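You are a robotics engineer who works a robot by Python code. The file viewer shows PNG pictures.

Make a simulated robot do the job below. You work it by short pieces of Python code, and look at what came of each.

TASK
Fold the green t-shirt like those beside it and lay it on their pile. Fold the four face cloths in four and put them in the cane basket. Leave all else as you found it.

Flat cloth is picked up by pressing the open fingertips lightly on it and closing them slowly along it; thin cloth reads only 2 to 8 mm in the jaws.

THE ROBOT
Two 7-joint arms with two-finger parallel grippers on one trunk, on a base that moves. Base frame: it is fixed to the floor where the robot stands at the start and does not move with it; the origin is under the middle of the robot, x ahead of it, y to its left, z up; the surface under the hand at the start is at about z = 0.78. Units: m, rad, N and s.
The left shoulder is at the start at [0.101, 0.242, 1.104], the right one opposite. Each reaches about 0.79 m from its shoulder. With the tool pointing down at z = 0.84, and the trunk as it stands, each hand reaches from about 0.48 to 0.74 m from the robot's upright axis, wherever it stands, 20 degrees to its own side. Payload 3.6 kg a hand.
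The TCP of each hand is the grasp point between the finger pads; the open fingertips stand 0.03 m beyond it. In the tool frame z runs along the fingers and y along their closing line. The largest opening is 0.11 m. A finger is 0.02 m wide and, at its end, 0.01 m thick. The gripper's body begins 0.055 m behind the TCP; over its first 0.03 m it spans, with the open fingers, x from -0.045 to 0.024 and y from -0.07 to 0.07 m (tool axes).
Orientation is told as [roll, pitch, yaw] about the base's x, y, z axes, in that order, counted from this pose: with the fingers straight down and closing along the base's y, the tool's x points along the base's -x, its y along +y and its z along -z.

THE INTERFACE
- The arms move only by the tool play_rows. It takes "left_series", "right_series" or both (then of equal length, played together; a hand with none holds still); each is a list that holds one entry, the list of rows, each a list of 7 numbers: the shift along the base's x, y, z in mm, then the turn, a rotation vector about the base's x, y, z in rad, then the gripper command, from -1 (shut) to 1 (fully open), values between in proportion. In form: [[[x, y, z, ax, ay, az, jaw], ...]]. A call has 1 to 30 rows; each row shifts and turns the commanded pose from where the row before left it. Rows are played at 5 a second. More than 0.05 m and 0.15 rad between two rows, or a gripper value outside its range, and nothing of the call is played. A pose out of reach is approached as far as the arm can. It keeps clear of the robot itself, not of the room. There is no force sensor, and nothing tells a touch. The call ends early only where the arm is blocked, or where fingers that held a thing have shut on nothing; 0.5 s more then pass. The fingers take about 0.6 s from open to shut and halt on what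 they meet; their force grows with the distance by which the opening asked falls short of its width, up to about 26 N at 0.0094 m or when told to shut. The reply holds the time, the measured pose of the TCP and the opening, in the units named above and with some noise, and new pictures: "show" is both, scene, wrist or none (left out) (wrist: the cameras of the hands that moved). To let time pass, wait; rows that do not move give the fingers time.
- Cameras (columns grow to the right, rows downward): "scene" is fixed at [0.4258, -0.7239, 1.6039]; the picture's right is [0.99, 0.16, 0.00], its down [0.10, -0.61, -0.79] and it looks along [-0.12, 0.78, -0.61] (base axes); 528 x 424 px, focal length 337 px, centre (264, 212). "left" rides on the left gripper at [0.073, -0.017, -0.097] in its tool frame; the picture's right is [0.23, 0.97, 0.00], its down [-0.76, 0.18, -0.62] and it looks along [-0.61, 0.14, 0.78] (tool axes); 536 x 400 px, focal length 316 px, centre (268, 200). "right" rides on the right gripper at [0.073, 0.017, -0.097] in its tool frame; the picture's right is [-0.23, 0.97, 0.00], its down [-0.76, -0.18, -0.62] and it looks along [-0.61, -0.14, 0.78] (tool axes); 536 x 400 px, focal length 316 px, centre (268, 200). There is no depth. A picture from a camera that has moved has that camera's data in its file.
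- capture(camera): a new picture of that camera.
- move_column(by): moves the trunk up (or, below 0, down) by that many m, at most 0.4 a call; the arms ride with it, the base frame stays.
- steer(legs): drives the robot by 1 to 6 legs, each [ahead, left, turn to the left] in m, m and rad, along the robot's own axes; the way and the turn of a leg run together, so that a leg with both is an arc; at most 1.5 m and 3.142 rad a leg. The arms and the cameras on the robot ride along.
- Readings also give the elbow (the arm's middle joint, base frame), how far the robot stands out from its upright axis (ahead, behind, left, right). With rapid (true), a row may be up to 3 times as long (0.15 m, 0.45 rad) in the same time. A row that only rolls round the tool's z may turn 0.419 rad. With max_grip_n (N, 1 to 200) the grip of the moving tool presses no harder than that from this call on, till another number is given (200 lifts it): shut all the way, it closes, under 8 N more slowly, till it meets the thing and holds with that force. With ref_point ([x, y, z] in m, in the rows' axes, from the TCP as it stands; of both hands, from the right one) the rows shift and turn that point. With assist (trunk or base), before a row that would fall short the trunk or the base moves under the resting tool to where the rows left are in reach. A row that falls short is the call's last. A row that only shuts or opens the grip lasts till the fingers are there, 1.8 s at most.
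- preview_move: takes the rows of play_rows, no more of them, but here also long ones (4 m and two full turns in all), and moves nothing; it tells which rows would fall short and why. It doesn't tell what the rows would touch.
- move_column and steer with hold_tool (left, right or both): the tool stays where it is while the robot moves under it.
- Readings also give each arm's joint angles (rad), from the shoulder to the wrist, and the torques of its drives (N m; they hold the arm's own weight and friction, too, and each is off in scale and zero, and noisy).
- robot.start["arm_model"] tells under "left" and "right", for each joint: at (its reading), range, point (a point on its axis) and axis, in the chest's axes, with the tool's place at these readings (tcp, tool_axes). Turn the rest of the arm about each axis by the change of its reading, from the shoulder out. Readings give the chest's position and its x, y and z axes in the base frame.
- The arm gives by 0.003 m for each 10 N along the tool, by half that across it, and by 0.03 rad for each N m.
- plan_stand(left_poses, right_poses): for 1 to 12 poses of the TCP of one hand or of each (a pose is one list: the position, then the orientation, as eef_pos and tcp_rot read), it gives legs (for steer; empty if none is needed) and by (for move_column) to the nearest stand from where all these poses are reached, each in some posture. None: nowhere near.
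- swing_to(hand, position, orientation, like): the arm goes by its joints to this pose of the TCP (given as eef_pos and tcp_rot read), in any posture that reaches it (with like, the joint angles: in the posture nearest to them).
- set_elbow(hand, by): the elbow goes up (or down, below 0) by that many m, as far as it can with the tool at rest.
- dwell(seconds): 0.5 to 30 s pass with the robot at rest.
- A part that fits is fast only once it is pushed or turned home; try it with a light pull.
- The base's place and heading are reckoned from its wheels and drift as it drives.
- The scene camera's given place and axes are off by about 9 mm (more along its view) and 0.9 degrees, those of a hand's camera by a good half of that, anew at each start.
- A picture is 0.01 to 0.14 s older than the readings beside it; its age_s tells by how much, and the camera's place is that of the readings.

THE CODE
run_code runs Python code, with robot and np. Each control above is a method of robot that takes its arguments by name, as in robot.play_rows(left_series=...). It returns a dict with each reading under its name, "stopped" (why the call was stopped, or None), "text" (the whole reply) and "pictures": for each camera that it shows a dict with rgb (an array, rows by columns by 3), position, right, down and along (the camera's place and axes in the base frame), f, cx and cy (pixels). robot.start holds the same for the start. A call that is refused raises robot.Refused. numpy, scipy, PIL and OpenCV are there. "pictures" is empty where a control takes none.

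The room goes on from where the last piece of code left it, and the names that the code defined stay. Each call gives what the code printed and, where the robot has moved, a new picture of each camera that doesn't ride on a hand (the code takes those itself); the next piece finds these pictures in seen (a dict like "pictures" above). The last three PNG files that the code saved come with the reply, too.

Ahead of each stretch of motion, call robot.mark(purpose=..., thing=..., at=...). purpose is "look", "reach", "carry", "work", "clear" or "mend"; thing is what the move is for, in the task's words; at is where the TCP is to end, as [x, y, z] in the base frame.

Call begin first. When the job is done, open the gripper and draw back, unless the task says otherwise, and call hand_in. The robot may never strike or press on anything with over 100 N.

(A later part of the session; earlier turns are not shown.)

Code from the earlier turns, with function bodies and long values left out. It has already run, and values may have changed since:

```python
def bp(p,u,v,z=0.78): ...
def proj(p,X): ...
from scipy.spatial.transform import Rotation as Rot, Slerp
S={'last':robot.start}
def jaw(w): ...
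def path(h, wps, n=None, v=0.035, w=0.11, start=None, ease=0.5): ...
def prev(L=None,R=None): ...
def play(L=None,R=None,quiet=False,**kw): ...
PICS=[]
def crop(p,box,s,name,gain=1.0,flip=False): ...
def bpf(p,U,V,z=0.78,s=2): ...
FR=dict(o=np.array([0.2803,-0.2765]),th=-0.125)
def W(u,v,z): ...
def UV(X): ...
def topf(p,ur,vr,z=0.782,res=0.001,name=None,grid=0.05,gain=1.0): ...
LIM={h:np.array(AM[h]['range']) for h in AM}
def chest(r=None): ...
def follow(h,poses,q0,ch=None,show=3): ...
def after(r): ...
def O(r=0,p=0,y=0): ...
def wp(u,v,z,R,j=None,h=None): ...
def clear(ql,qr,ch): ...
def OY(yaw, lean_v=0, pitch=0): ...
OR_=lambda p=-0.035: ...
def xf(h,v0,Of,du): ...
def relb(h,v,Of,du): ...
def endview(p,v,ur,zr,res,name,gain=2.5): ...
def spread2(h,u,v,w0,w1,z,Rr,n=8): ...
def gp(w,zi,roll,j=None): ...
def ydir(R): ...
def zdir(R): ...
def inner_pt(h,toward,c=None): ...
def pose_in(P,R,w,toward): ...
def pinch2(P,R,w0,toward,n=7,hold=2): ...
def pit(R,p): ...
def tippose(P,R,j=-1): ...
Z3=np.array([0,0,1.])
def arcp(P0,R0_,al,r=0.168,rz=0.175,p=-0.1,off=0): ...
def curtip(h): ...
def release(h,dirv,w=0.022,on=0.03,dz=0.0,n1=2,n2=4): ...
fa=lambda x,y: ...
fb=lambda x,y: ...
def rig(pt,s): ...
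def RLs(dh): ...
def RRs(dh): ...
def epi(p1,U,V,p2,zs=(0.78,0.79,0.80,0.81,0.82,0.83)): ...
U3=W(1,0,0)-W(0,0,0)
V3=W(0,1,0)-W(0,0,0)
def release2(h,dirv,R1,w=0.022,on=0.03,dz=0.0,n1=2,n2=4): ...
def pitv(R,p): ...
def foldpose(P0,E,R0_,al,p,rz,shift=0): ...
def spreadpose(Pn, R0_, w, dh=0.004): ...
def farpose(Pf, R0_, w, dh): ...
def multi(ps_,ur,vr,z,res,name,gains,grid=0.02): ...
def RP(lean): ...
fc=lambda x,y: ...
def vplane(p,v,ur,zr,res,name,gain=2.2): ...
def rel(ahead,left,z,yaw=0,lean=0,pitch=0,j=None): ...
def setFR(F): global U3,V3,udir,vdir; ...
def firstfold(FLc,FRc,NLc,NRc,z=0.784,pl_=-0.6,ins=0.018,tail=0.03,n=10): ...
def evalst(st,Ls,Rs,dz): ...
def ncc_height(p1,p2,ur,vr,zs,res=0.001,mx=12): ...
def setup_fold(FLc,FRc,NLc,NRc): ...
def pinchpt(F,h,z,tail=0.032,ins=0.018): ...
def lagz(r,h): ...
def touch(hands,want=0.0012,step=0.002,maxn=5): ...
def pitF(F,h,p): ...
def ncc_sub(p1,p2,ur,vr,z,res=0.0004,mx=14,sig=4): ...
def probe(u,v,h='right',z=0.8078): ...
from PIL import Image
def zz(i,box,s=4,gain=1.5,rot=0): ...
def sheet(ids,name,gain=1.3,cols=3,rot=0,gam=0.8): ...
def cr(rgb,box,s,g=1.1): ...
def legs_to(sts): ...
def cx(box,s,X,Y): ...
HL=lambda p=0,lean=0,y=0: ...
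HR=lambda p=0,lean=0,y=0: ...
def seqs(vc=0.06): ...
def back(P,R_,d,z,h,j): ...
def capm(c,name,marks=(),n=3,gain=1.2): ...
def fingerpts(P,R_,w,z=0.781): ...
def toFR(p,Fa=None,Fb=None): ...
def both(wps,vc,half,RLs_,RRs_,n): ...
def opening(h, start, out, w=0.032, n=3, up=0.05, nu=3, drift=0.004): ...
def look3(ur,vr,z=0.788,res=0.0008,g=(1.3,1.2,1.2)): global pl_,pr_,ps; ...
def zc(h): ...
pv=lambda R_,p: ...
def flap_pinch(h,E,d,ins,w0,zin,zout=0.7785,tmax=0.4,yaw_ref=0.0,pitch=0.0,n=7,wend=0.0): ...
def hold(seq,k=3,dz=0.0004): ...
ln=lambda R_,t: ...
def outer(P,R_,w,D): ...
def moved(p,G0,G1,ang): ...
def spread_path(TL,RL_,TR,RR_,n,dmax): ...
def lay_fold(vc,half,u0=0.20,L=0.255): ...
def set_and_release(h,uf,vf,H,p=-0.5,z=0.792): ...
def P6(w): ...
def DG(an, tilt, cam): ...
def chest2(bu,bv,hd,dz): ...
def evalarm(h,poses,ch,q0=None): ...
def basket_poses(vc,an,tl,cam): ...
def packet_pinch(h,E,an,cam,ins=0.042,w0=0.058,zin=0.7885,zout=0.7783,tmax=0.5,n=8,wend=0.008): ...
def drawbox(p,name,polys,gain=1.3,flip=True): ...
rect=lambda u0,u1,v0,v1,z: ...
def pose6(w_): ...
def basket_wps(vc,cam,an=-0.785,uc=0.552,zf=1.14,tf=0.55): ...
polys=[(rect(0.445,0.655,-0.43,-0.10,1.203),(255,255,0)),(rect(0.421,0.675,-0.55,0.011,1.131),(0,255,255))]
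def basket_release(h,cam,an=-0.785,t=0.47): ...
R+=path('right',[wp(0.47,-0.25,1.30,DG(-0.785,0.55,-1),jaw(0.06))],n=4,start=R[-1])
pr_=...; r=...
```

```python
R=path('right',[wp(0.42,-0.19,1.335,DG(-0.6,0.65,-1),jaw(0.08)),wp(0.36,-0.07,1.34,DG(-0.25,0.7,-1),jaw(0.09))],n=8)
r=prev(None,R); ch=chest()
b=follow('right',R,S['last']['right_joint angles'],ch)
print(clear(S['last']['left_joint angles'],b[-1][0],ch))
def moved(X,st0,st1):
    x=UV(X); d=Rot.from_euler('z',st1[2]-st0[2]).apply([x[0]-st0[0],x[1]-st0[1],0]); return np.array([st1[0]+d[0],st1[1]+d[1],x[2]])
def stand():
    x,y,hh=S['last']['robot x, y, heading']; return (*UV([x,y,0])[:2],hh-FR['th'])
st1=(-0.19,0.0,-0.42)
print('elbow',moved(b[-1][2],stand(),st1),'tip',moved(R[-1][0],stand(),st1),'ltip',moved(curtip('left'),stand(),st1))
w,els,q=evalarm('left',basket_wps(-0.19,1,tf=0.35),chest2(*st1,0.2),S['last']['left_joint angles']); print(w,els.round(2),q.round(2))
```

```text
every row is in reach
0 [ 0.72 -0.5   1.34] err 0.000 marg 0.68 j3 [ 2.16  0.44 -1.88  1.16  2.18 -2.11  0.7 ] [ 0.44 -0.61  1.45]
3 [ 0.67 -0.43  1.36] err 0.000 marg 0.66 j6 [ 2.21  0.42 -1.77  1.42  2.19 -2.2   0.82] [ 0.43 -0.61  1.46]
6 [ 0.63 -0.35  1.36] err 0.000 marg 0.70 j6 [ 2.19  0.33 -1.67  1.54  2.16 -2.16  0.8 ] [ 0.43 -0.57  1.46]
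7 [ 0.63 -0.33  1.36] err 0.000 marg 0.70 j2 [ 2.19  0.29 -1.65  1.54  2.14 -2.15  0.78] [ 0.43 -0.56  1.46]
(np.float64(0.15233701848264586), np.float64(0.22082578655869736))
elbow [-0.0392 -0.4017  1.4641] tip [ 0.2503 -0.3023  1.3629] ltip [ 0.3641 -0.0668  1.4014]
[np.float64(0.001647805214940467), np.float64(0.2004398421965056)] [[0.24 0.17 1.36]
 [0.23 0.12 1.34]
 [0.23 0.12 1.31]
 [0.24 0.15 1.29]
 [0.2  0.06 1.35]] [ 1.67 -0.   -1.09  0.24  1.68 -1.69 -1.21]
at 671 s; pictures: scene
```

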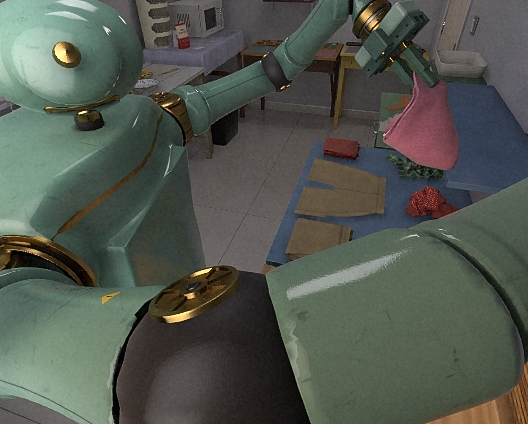

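```python
st1=(-0.185,-0.06,-0.42)
w,els,q=evalarm('left',basket_wps(-0.19,1,tf=0.35),chest2(*st1,0.2),S['last']['left_joint angles']); print(w,els.round(2),q.round(2))
robot.mark(purpose='clear',thing='white face cloth',at=list(map(float,R[-1][0])))
r=play(None,R,quiet=True); print(UV(r['right_elbow']), moved(r['right_elbow'],stand(),st1))
assert moved(r['right_elbow'],stand(),st1)[1]>-0.5
pr_=capm('right','/tmp/r.png',gain=1.4); drawbox(pr_,'/tmp/z1.png',polys)
robot.mark(purpose='carry',thing='pink face cloth',at=list(map(float,basket_wps(-0.19,1,tf=0.35)[-1][0])))
r=robot.steer(legs=legs_to([st1])); S['last']=r; after(r); print(stand())
for h in ('left','right'): print(h,UV(curtip(h)))
pl_=capm('left','/tmp/l.png'); pr_=capm('right','/tmp/r.png')
drawbox(pl_,'/tmp/l.png',polys); drawbox(pr_,'/tmp/r.png',polys)
```

```text
[np.float64(9.048503112073396e-06), np.float64(0.7509396678045852)] [[0.25 0.17 1.35]
 [0.25 0.12 1.32]
 [0.25 0.13 1.29]
 [0.25 0.15 1.28]
 [0.25 0.1  1.31]] [ 1.57  0.35 -1.16  0.83  1.82 -1.82 -0.93]
[ 0.1461 -0.3146  1.4921] [-0.0488 -0.4508  1.4921]
pic 386 right [ 0.538 -0.368  1.423]
t=675.9 stopped: None
  left [ 0.6404 -0.3782  1.4182] [ 0.956 -0.003 -2.787] open 0.0116 cmd-meas [0. 0. 0.] elbow [0.5491, -0.01, 1.3461]
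  right [ 0.517  -0.6269  1.3627] [-0.698  0.     0.613] open 0.0884 cmd-meas [0. 0. 0.] elbow [0.2068, -0.689, 1.4921]
  base [0.0999, -0.2873, -0.497] chest [0.1187, -0.3001, 1.3057]
(np.float64(-0.18671949978356148), np.float64(-0.06048112430615991), -0.43020367320510344)
left [ 0.3686 -0.1375  1.4009]
right [ 0.2642 -0.3865  1.3397]
pic 387 left [ 0.676 -0.27   1.464]
pic 388 right [ 0.421 -0.606  1.423]
at 677 s; pictures: scene, z1.png, l.png, r.png
```

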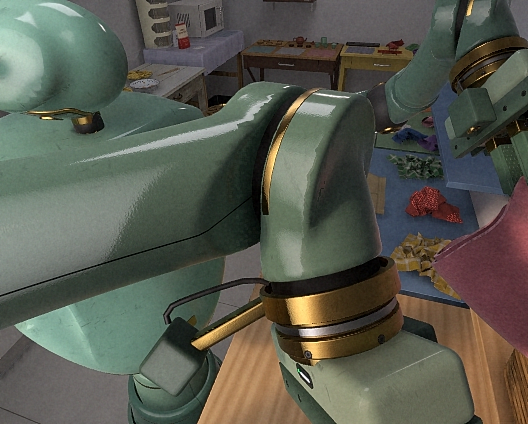

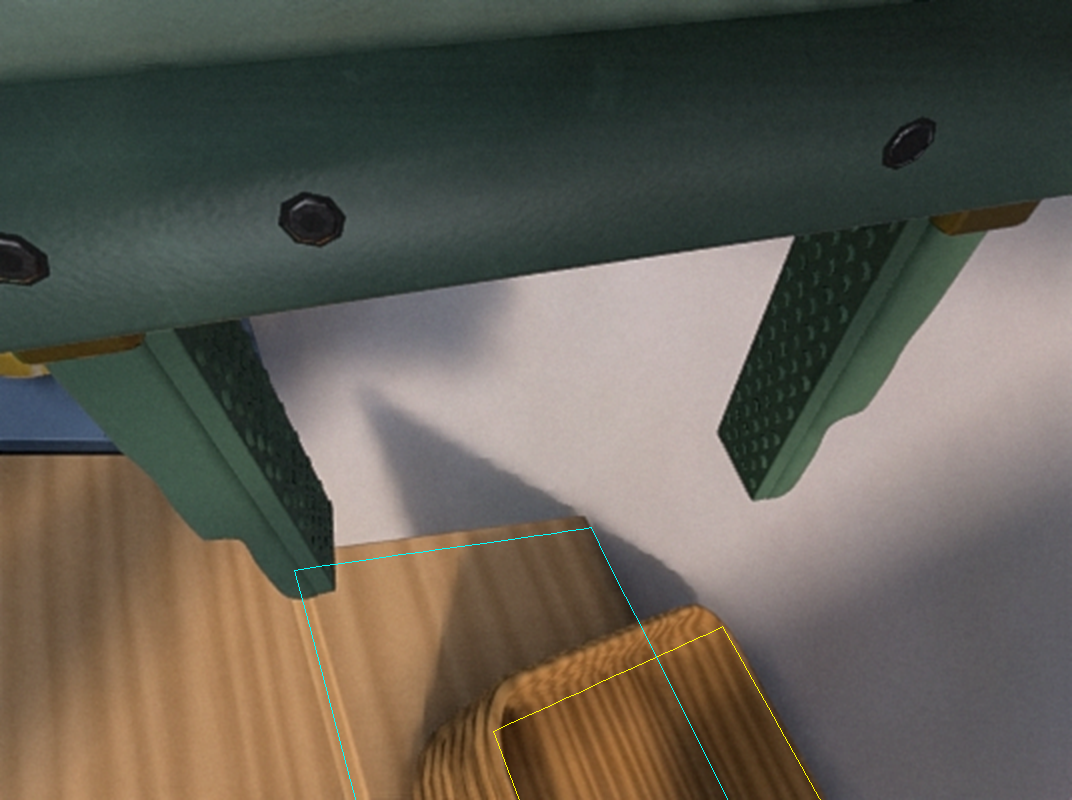

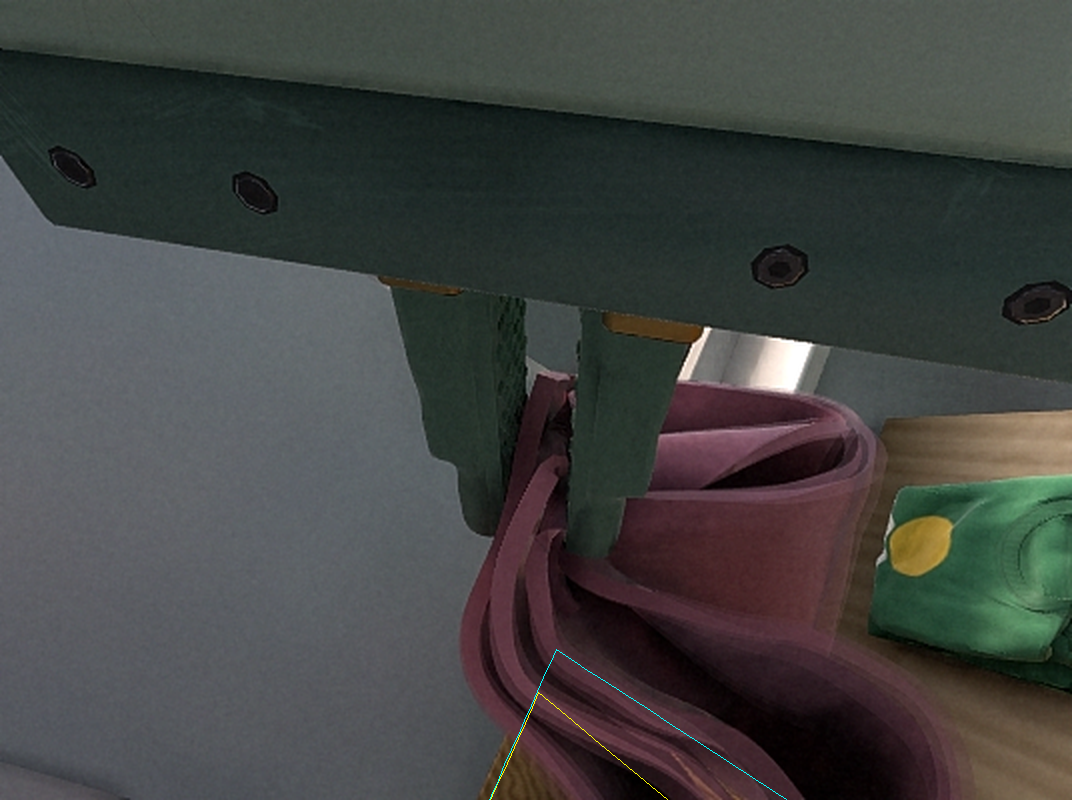

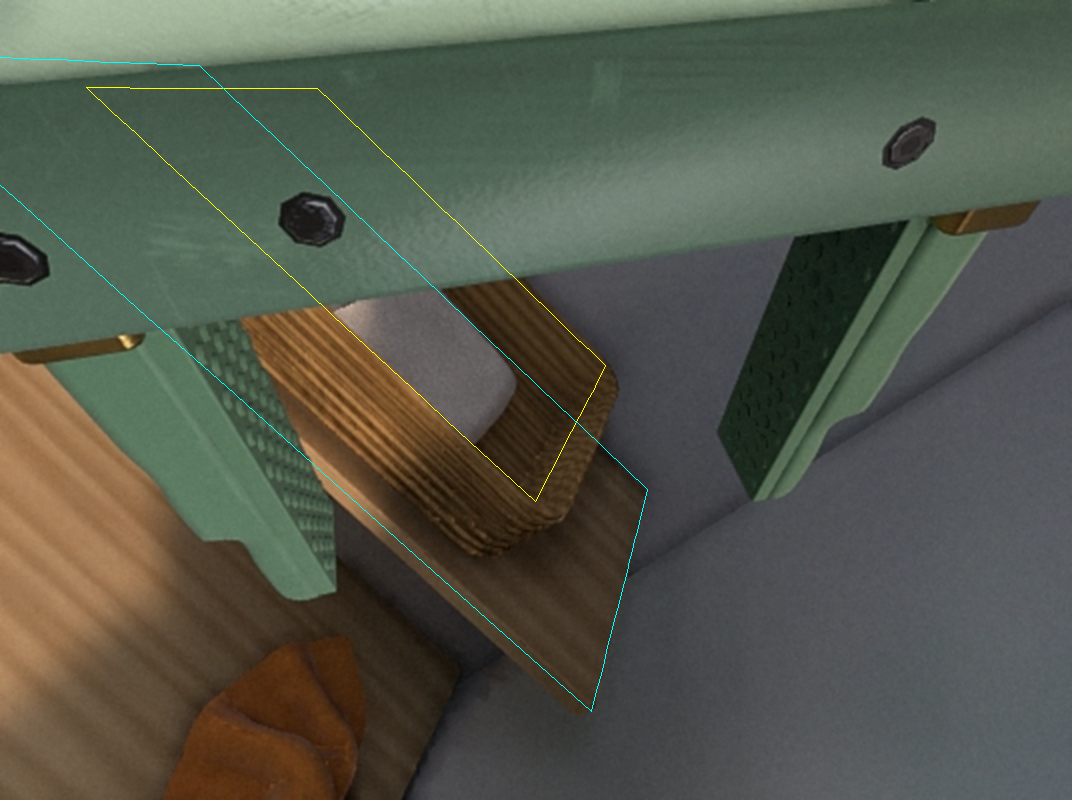

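```python
def basket_lay(h,cam,vt,ut=0.504,dz=0.0,an=-0.785,tf=0.42):
    return [wp(ut+0.01,vt-0.01,1.385+dz/2,DG(an,1.0,cam),-1),wp(ut+0.057,vt-0.06,1.345+dz,DG(an,1.05,cam),-1),wp(ut+0.064,vt-0.066,1.275+dz,DG(an,1.05,cam),-1),wp(ut+0.045,vt-0.047,1.235+dz,DG(an,0.92,cam),-1),wp(ut+0.02,vt-0.022,1.205+dz,DG(an,0.68,cam),-1),wp(ut,vt,1.186+dz,DG(an,tf,cam),-1)]
B=basket_lay('left',1,-0.142)
L=path('left',B[:3],n=13,ease=0.4); L+=path('left',B[3:],n=10,ease=0.4,start=L[-1])
r=prev(L,None)
if 'every row' in r['text']:
    r=play(L,None)
    pl_=capm('left','/tmp/l.png',gain=1.5)
```

```text
every row is in reach
t=684.1 stopped: None
  left [ 0.7756 -0.4057  1.2139] [ 0.422 -0.004 -2.421] open 0.0106 cmd-meas [-0.   0.2 -0.5] elbow [0.564, -0.1189, 1.3072]
  right [ 0.5168 -0.6268  1.3628] [-0.698  0.     0.613] open 0.0884 cmd-meas [ 0.2 -0.1 -0.1] elbow [0.2068, -0.689, 1.4921]
  base [0.0999, -0.2873, -0.497] chest [0.1187, -0.3001, 1.3053]
pic 389 left [ 0.793 -0.319  1.298]
at 684 s; pictures: scene, l.png
```

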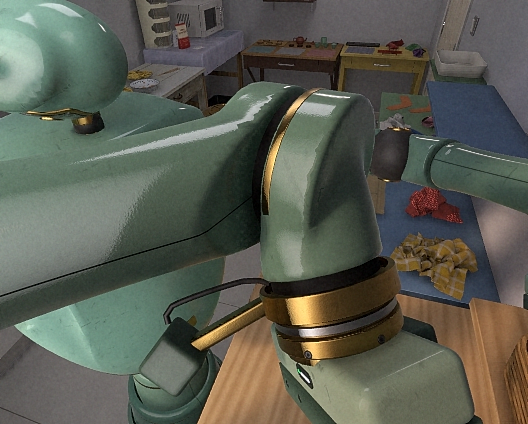

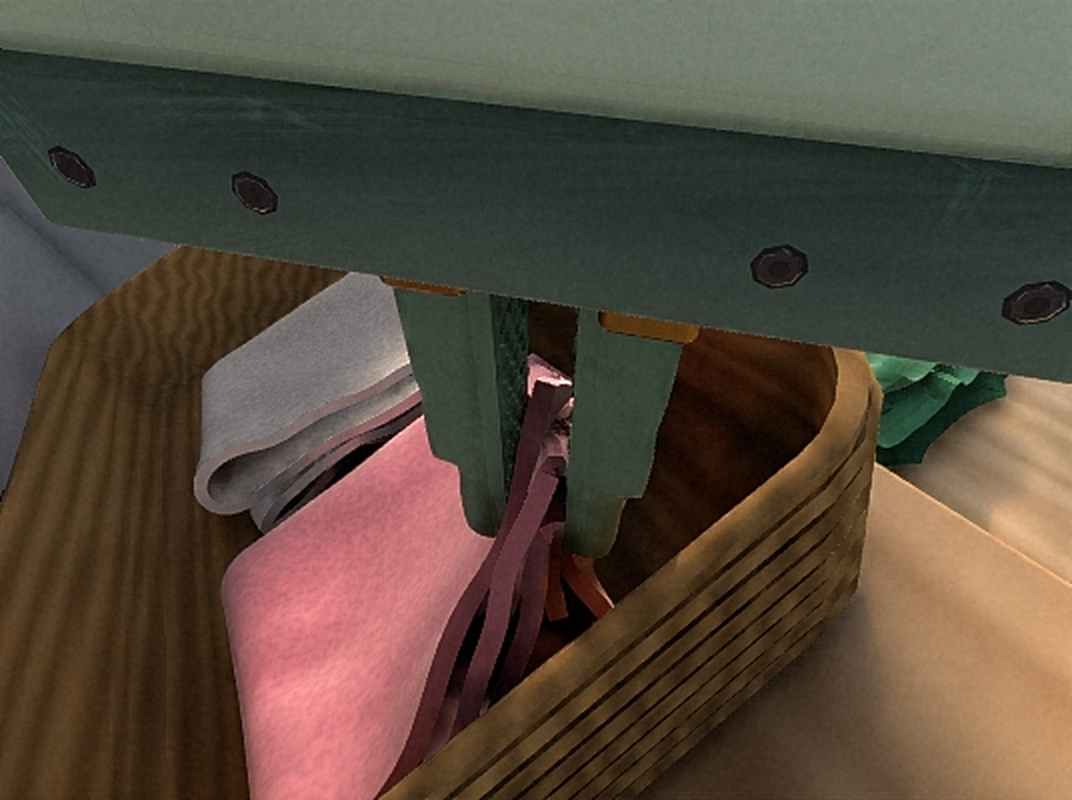

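```python
for px in [(832,400),(790,465),(600,610),(835,350)]: print(UV(bpf(pl_,*px,1.208)).round(3))
print(UV(bpf(pl_,228,575,1.16)).round(3))
def basket_release(h,cam,an=-0.785,t=0.42):
    T=curtip(h); A=U3*np.cos(an)+V3*np.sin(an); R_=DG(an,t,cam)
    return [tippose(T-A*0.002+Z3*0.001,R_,jaw(0.02)),tippose(T-A*0.005+Z3*0.004,R_,jaw(0.031)),tippose(T-A*0.008+Z3*0.010,R_,jaw(0.04)),tippose(T-A*0.013+Z3*0.024,R_,jaw(0.044)),tippose(T-A*0.02+Z3*0.045,R_,jaw(0.05))]
L=basket_release('left',1)
L+=path('left',[wp(0.47,-0.12,1.31,DG(-0.785,0.55,1),jaw(0.07))],n=4,start=L[-1])
r=prev(L,None)
if 'every row' in r['text']:
    robot.mark(purpose='clear',thing='pink face cloth',at=list(map(float,L[-1][0])))
    r=play(L,None,max_grip_n=200)
    pl_=capm('left','/tmp/l.png',gain=1.5)
    topf(pl_,(0.40,0.70),(-0.48,-0.05),z=1.16,res=0.0006,name='/tmp/z1.png',grid=0.02,gain=1.6)
```

```text
[ 0.455 -0.103  1.208]
[ 0.469 -0.099  1.208]
[ 0.507 -0.1    1.208]
[ 0.445 -0.111  1.208]
[ 0.602 -0.229  1.16 ]
every row is in reach
t=686.3 stopped: None
  left [ 0.7403 -0.3781  1.3354] [ 0.553  0.    -2.421] open 0.0705 cmd-meas [ 0.6 -0.6  0.2] elbow [0.56, -0.0779, 1.3548]
  right [ 0.5168 -0.6264  1.3629] [-0.698  0.     0.613] open 0.0884 cmd-meas [ 0.2 -0.5 -0.2] elbow [0.207, -0.6891, 1.4912]
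  base [0.0999, -0.2873, -0.497] chest [0.1186, -0.2997, 1.3053]
pic 390 left [ 0.751 -0.283  1.412]
at 686 s; pictures: scene, l.png, z1.png
```

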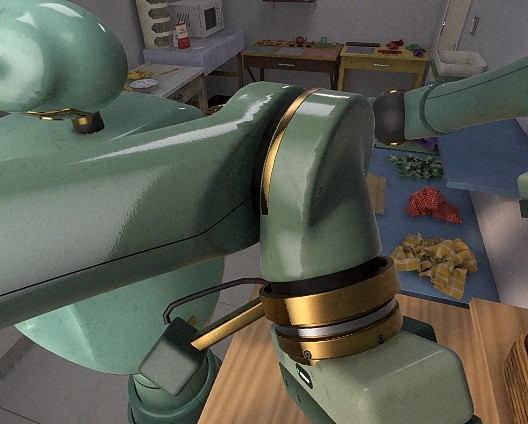

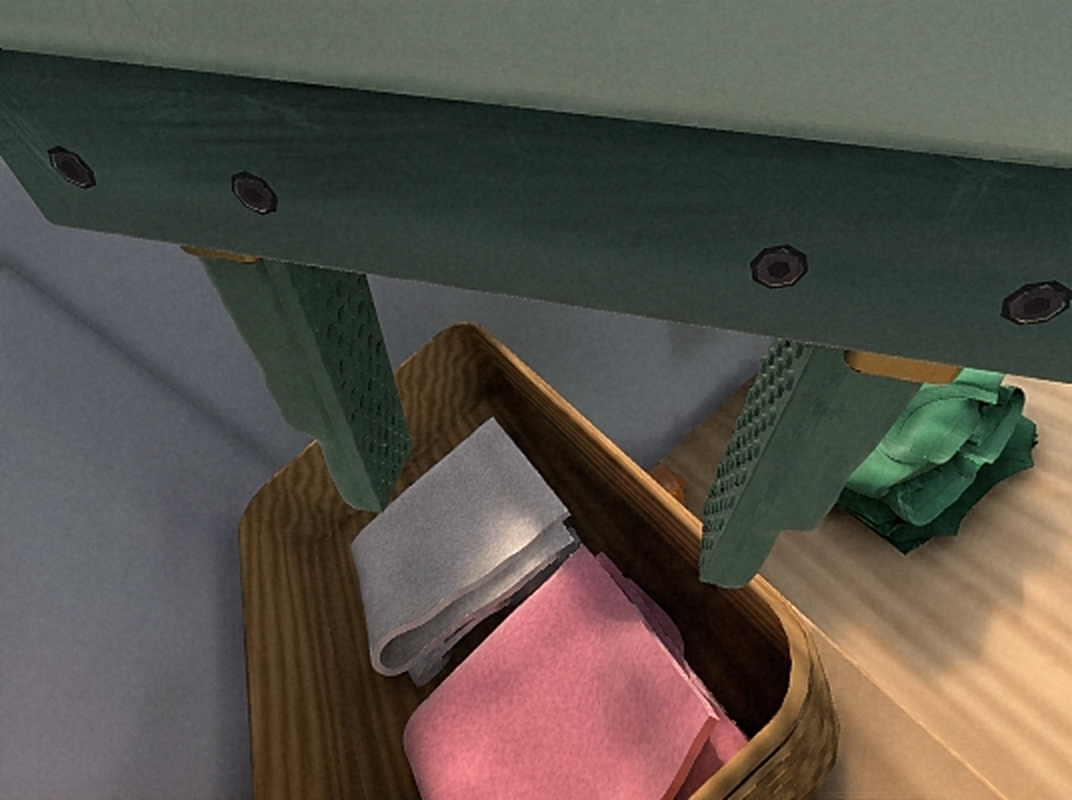

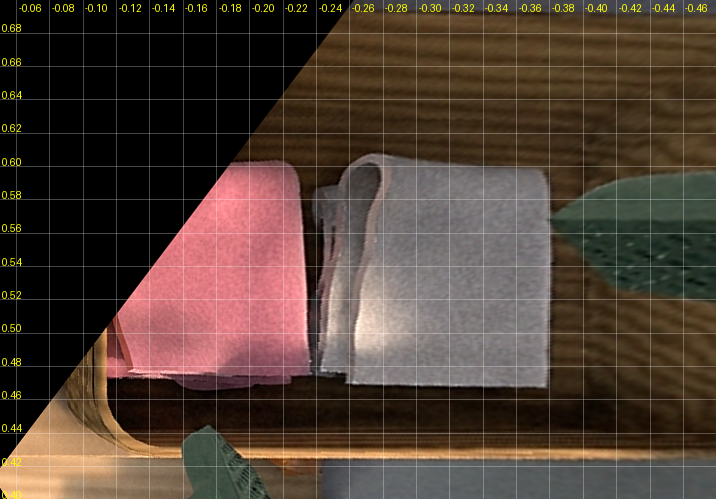

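```python
ids=[i for i,p in enumerate(PICS) if p['rgb'].shape[0]==424]
box=(90,60,190,125)
st=np.array([np.asarray(PICS[i]['rgb'])[box[1]:box[3],box[0]:box[2]].astype(float) for i in ids])
med=np.median(st,0); d=np.abs(st-med).mean((1,2,3)); good=st[d<np.percentile(d,50)]
im=Image.fromarray(np.clip(good.mean(0)*1.5,0,255).astype(np.uint8)).resize((1100,715),Image.LANCZOS); im.save('/tmp/z1.png')
box=(300,30,460,175)
st=np.array([np.asarray(PICS[i]['rgb'])[box[1]:box[3],box[0]:box[2]].astype(float) for i in ids])
med=np.median(st,0); d=np.abs(st-med).mean((1,2,3)); good=st[d<np.percentile(d,40)]
im=Image.fromarray(np.clip(good.mean(0)*1.5,0,255).astype(np.uint8)).resize((1120,1015),Image.LANCZOS); im.save('/tmp/z2.png')
ps0=toFR(PICS[370])
for px in [(109,104),(136,103),(122,86),(66,102),(113,113),(204,68),(147,63),(138,128)]: print(px,UV(bp(ps0,*px,0.76)).round(3))
# hand pictures that contain the yellow cloth
```

```text
(109, 104) [-1.459  1.402  0.76 ]
(136, 103) [-1.293  1.468  0.76 ]
(122, 86) [-1.599  1.743  0.76 ]
(66, 102) [-1.769  1.352  0.76 ]
(113, 113) [-1.335  1.277  0.76 ]
(204, 68) [-1.197  2.343  0.76 ]
(147, 63) [-1.764  2.35   0.76 ]
(138, 128) [-1.052  1.126  0.76 ]
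at 686 s; pictures: z1.png, z2.png
```

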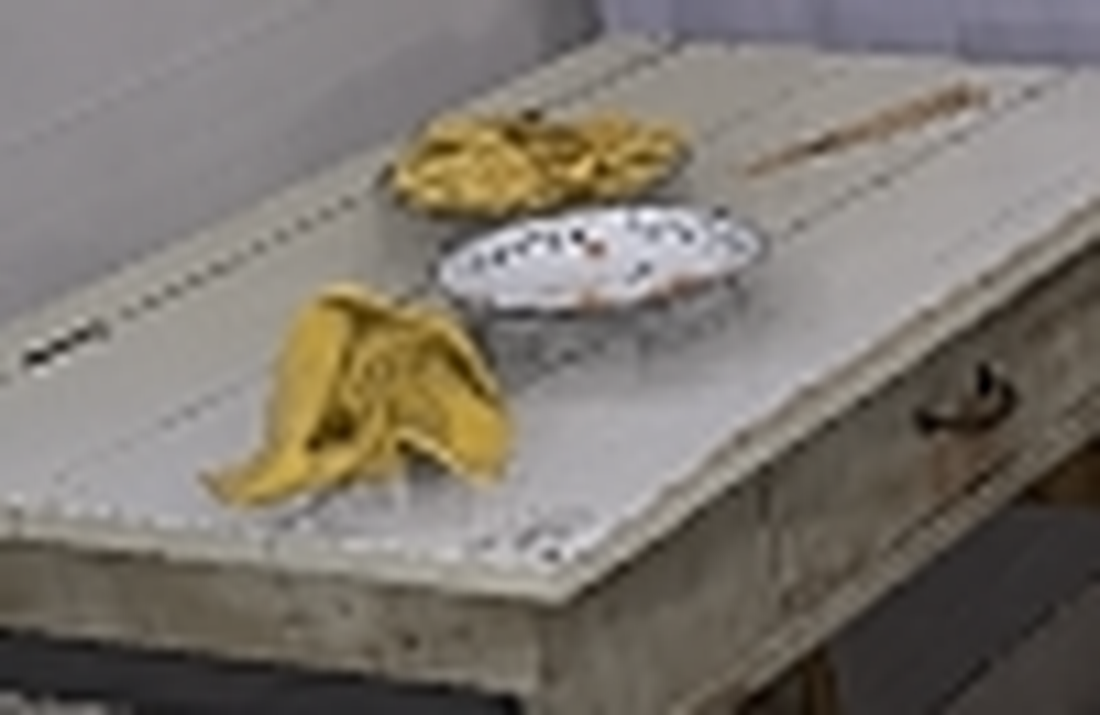

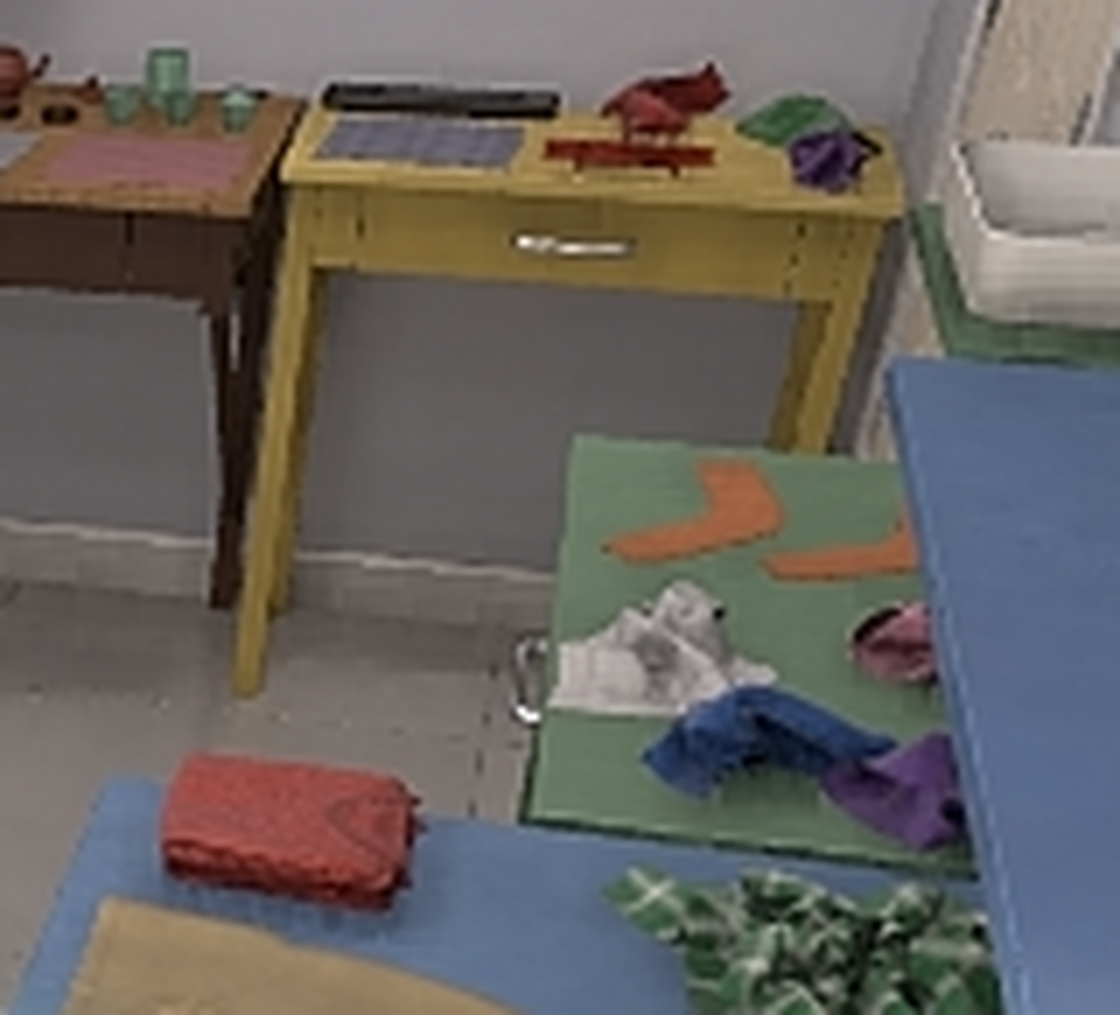

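```python
for z in (1.1,1.15,1.2,1.25): print(z,UV(bp(ps0,446.5,185,z)).round(3),UV(bp(ps0,427.5,82,z)).round(3))
# pictures that show the orange cloth
X=W(0.46,-0.48,0.80); c=[]
for i,p in enumerate(PICS):
    if p['rgb'].shape[0]!=400 or i<262: continue
    q,z=proj(p,X)
    if z>0.05 and 40<q[0]<496 and 20<q[1]<260:
        a=np.asarray(p['rgb'])[int(q[1])-8:int(q[1])+8,int(q[0])-8:int(q[0])+8].reshape(-1,3).mean(0)
        if a[0]>1.8*a[1]*0.9 and a[1]>a[2]*1.2: c.append((i,round(float(z),2),q.round(0)))
print(c)
```

```text
1.1 [0.438 0.418 1.1  ] [0.448 1.288 1.1  ]
1.15 [0.414 0.333 1.15 ] [0.423 1.117 1.15 ]
1.2 [0.39  0.249 1.2  ] [0.398 0.945 1.2  ]
1.25 [0.366 0.165 1.25 ] [0.373 0.773 1.25 ]
[(266, 0.78, array([152., 214.])), (329, 0.76, array([324., 101.])), (332, 0.77, array([324., 101.])), (333, 0.77, array([324., 101.])), (336, 0.77, array([324., 101.])), (388, 0.59, array([382.,  24.])), (390, 0.74, array([219., 118.]))]
at 686 s; pictures: none, as the robot has not moved
```

```python
st1=(-0.288,0.0,0.0)
for h in ('left','right'): print(h,moved(curtip(h),stand(),st1))
robot.mark(purpose='reach',thing='orange face cloth',at=list(map(float,W(0.38,-0.41,0.81))))
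r=robot.steer(legs=legs_to([st1])); S['last']=r; after(r); print(stand())
assert not r['stopped'] and UV(curtip('left'))[0]<0.35
r=robot.move_column(by=-0.2); S['last']=r; after(r)
for h in ('left','right'): print(h,UV(curtip(h)),r[h+'_joint angles'])
pl_=capm('left','/tmp/l.png'); pr_=capm('right','/tmp/r.png')
```

```text
left [0.3337 0.2198 1.31  ]
right [ 0.2578 -0.1082  1.3397]
t=688.3 stopped: None
  left [ 0.6196 -0.029   1.3357] [ 0.553  0.    -1.981] open 0.0705 cmd-meas [0. 0. 0.] elbow [0.3291, 0.164, 1.355]
  right [ 0.523  -0.349   1.3632] [-0.698  0.     1.053] open 0.0884 cmd-meas [0. 0. 0.] elbow [0.2689, -0.5381, 1.492]
  base [-0.0009, -0.2264, -0.065] chest [0.0232, -0.2227, 1.3051]
(np.float64(-0.2913595832057012), np.float64(-0.006444998044115149), 0.0017963267948965522)
t=691.3 stopped: None
  left [ 0.6195 -0.0298  1.1368] [ 0.555  0.002 -1.981] open 0.0705 cmd-meas [0. 0. 0.] elbow [0.3669, 0.196, 1.1462]
  right [ 0.5229 -0.3498  1.1635] [-0.7   -0.002  1.052] open 0.0884 cmd-meas [0. 0. 0.] elbow [0.2931, -0.551, 1.325]
  base [-0.001, -0.2264, -0.065] chest [0.0831, -0.2268, 1.1067]
left [0.3294 0.2259 1.1113] [1.929, 0.766, -1.107, 1.625, 2.084, -1.998, -0.431]
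right [ 0.2569 -0.103   1.1406] [2.648, 0.312, -1.892, 1.761, 2.278, -1.904, 0.81]
pic 391 left [0.589 0.06  1.214]
pic 392 right [ 0.427 -0.371  1.224]
at 691 s; pictures: scene, l.png, r.png
```

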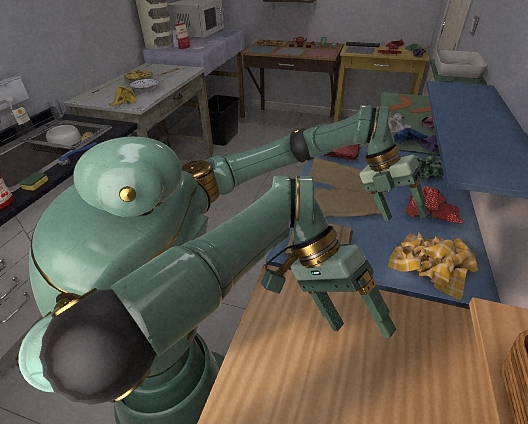

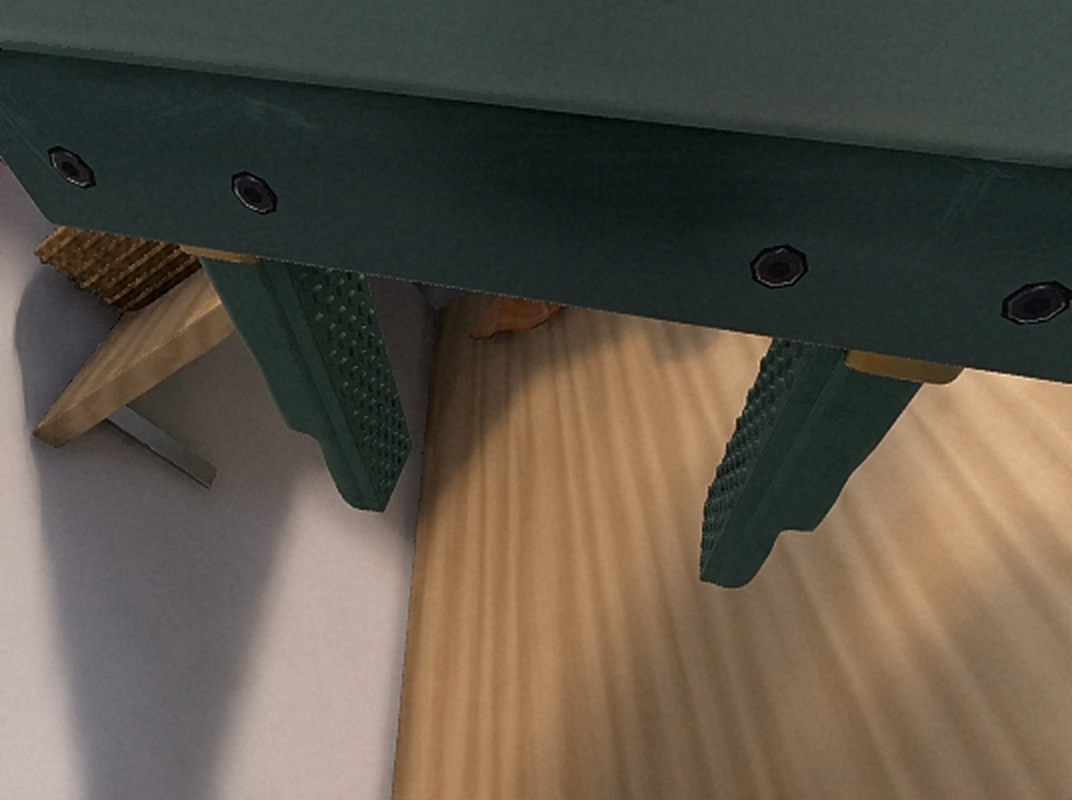

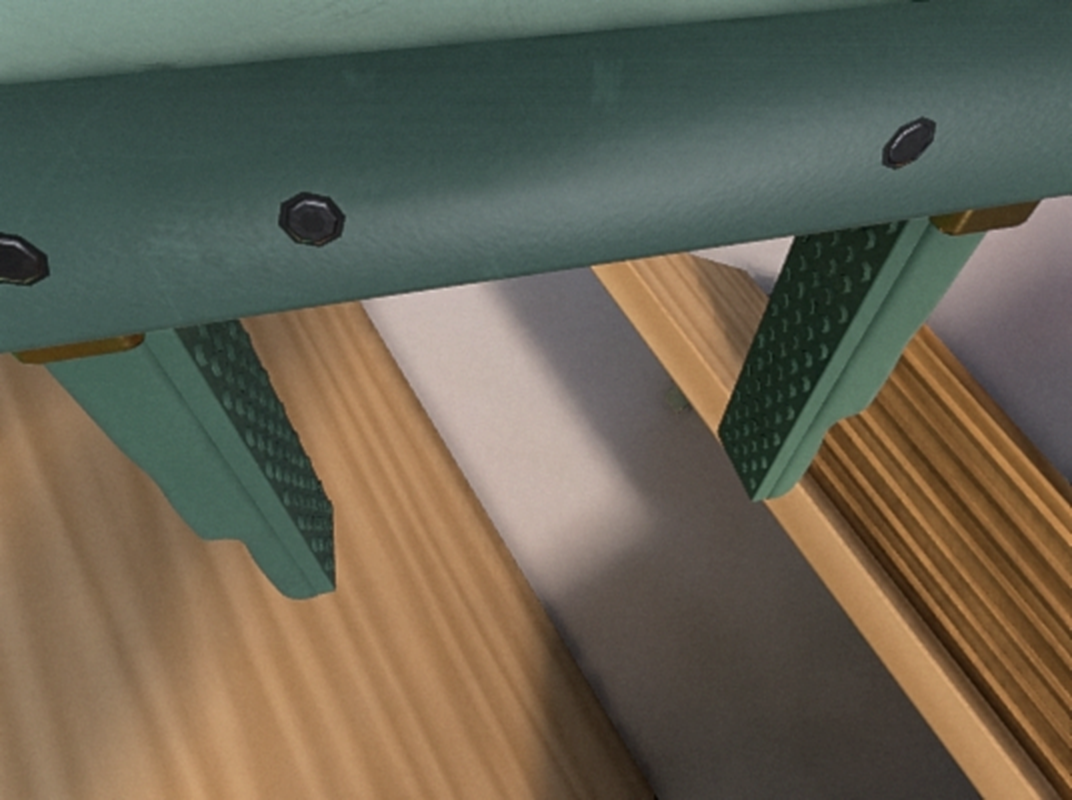

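```python
multi([PICS[266],PICS[333],PICS[388]],(0.28,0.66),(-0.62,-0.32),0.785,0.0007,'/tmp/z1.png',[1.8,1.8,1.8],grid=0.02)
for i,nm in ((333,'/tmp/z2.png'),(388,'/tmp/z3.png')):
    q,_=proj(PICS[i],W(0.46,-0.48,0.80)); x,y=int(q[0]),int(q[1]); box=(max(0,x-70),max(0,y-55),min(536,x+70),min(400,y+65)); print(i,box,UV(PICS[i]['position']))
    crop(PICS[i],box,7,nm,2.0,True)
```

```text
333 (253, 46, 393, 166) [0.2335 0.2759 0.9953]
388 (311, 0, 451, 89) [ 0.1553 -0.3566  1.4233]
at 691 s; pictures: z1.png, z2.png, z3.png
```

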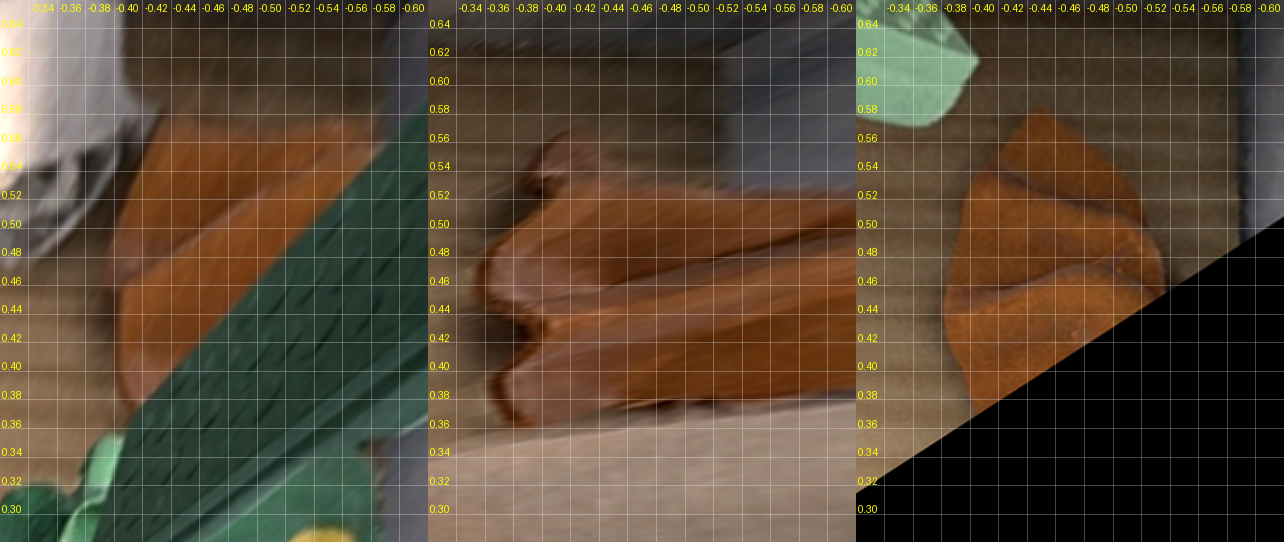

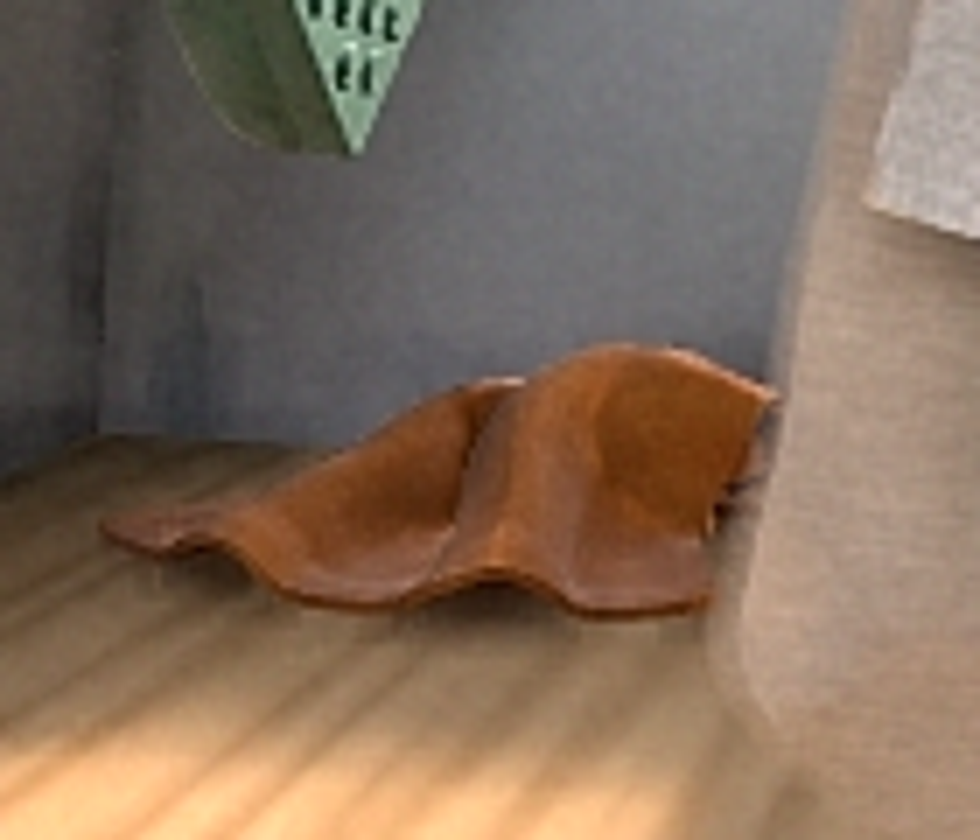

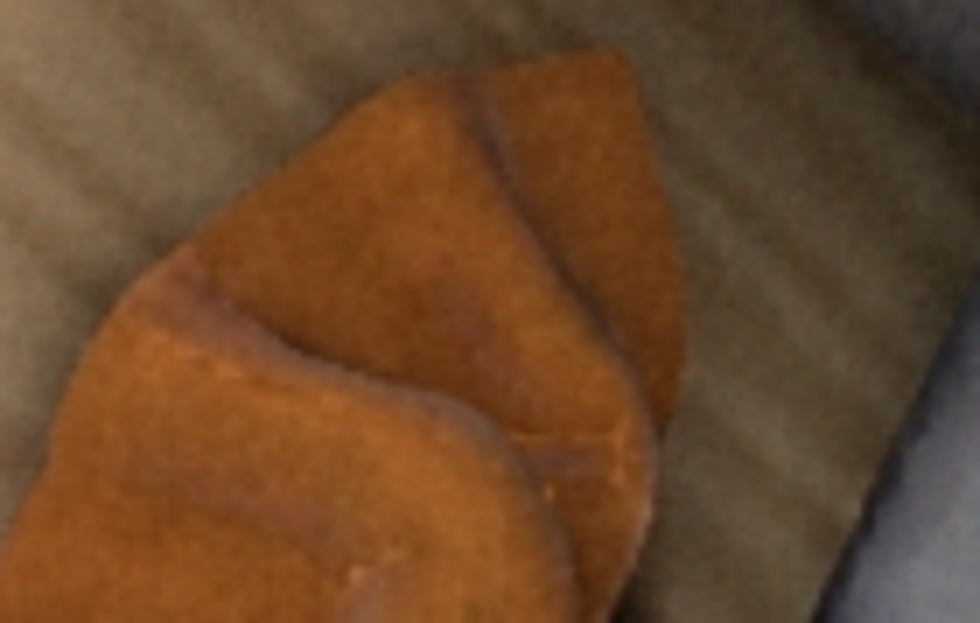

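```python
print(LIM['right'].round(2))
ch=chest()
for nm,R_ in [('y0 p0',ln(O(0,0,0),-0.2)),('y0 p-.15',ln(O(0,-0.15,0),-0.2)),('y0 p-.15 l-.4',ln(O(0,-0.15,0),-0.4)),('y-.4',ln(OY(-0.4,0,-0.2),-0.3)),('ypi',ln(OY(-np.pi+0.01,0,-0.3),-0.2)),('y+pi',ln(OY(np.pi-0.01,0,-0.3),-0.2)),('diag+1',DG(-0.785,0.3,1))]:
    pth=path('right',[wp(0.31,-0.33,0.99,R_),wp(0.375,-0.415,0.783,R_)],n=25)
    o=follow('right',pth,S['last']['right_joint angles'],ch,show=0); q,e,el,m=o[-1]
    p=pth[-1][0]; camp=p+R_.apply(np.diag([-1,1,-1])@np.array([0.073,0.017,-0.097]))
    print(nm,'err %.3f marg %.2f'%(max(x[1] for x in o),m),q.round(2),'elbow',UV(el).round(2),'cam',UV(camp).round(3),'wrist',UV(p-0.21*zdir(R_)).round(3))
```

```text
[[-1.15  2.97]
 [-0.4   2.57]
 [-2.57  2.57]
 [ 0.03  2.51]
 [-2.86  2.86]
 [-2.86  2.86]
 [-3.    3.  ]]
y0 p0 err 0.000 marg 0.64 [ 1.54  0.54 -1.34  0.67  1.72 -1.79  0.7 ] elbow [ 0.09 -0.38  1.04] cam [ 0.302 -0.373  0.904] wrist [ 0.375 -0.367  1.018]
y0 p-.15 err 0.000 marg 0.96 [ 1.48  0.71 -1.32  1.    1.61 -1.66  0.8 ] elbow [ 0.06 -0.42  1.03] cam [ 0.284 -0.376  0.892] wrist [ 0.339 -0.368  1.016]
y0 p-.15 l-.4 err 0.000 marg 1.01 [ 1.51  0.66 -1.42  1.04  1.49 -1.74  0.95] elbow [ 0.07 -0.41  1.03] cam [ 0.284 -0.355  0.882] wrist [ 0.339 -0.323  1.002]
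y-.4 err 0.000 marg 1.07 [ 1.5   0.73 -1.4   1.11  1.52 -1.64  1.29] elbow [ 0.06 -0.43  1.03] cam [ 0.29  -0.34   0.877] wrist [ 0.327 -0.345  1.008]
ypi err 0.000 marg 0.69 [ 1.36  0.81 -1.19  1.22  1.44 -1.56 -2.31] elbow [ 0.03 -0.45  1.01] cam [ 0.407 -0.403  0.926] wrist [ 0.304 -0.369  1.008]
y+pi err 0.000 marg 0.71 [ 1.36  0.81 -1.19  1.22  1.44 -1.56 -2.29] elbow [ 0.03 -0.45  1.01] cam [ 0.407 -0.404  0.927] wrist [ 0.304 -0.369  1.008]
diag+1 err 0.018 marg 0.00 [ 1.42  0.75 -1.23  1.1   1.51 -1.65 -3.  ] elbow [ 0.05 -0.43  1.02] cam [ 0.412 -0.348  0.909] wrist [ 0.325 -0.365  1.012]
at 691 s; pictures: none, as the robot has not moved
```

```python
R=path('right',[wp(0.30,-0.27,1.05,OY(0.5,-0.1,-0.45),jaw(0.06)),wp(0.345,-0.405,0.93,ln(O(0,-0.3,0),-0.15),jaw(0.044))],n=14)
r=prev(None,R)
o=follow('right',R,S['last']['right_joint angles'],chest(),show=0); print([UV(x[2]).round(2) for x in o[::3]])
if 'every row' in r['text']:
    r=play(None,R); print(UV(r['right_elbow']))
    pr_=capm('right','/tmp/r.png',gain=1.6)
    topf(pr_,(0.22,0.62),(-0.62,-0.28),z=0.783,res=0.0005,name='/tmp/z1.png',grid=0.02,gain=1.8)
```

```text
every row is in reach
[array([ 0.04, -0.33,  1.3 ]), array([ 0.05, -0.39,  1.25]), array([ 0.03, -0.45,  1.19]), array([ 0.02, -0.48,  1.14]), array([ 0.01, -0.48,  1.11])]
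t=694.6 stopped: None
  left [ 0.6202 -0.0299  1.1359] [ 0.553  0.    -1.981] open 0.0705 cmd-meas [-0.7  0.1  0.9] elbow [0.368, 0.1959, 1.1449]
  right [ 0.5994 -0.662   0.9572] [-0.155 -0.298 -0.023] open 0.0451 cmd-meas [-0.5  0.3  1.1] elbow [0.2691, -0.7151, 1.1731]
  base [-0.0009, -0.2264, -0.065] chest [0.0843, -0.2269, 1.1052]
[ 0.0107 -0.476   1.1731]
pic 393 right [ 0.511 -0.629  1.023]
at 695 s; pictures: scene, r.png, z1.png
```

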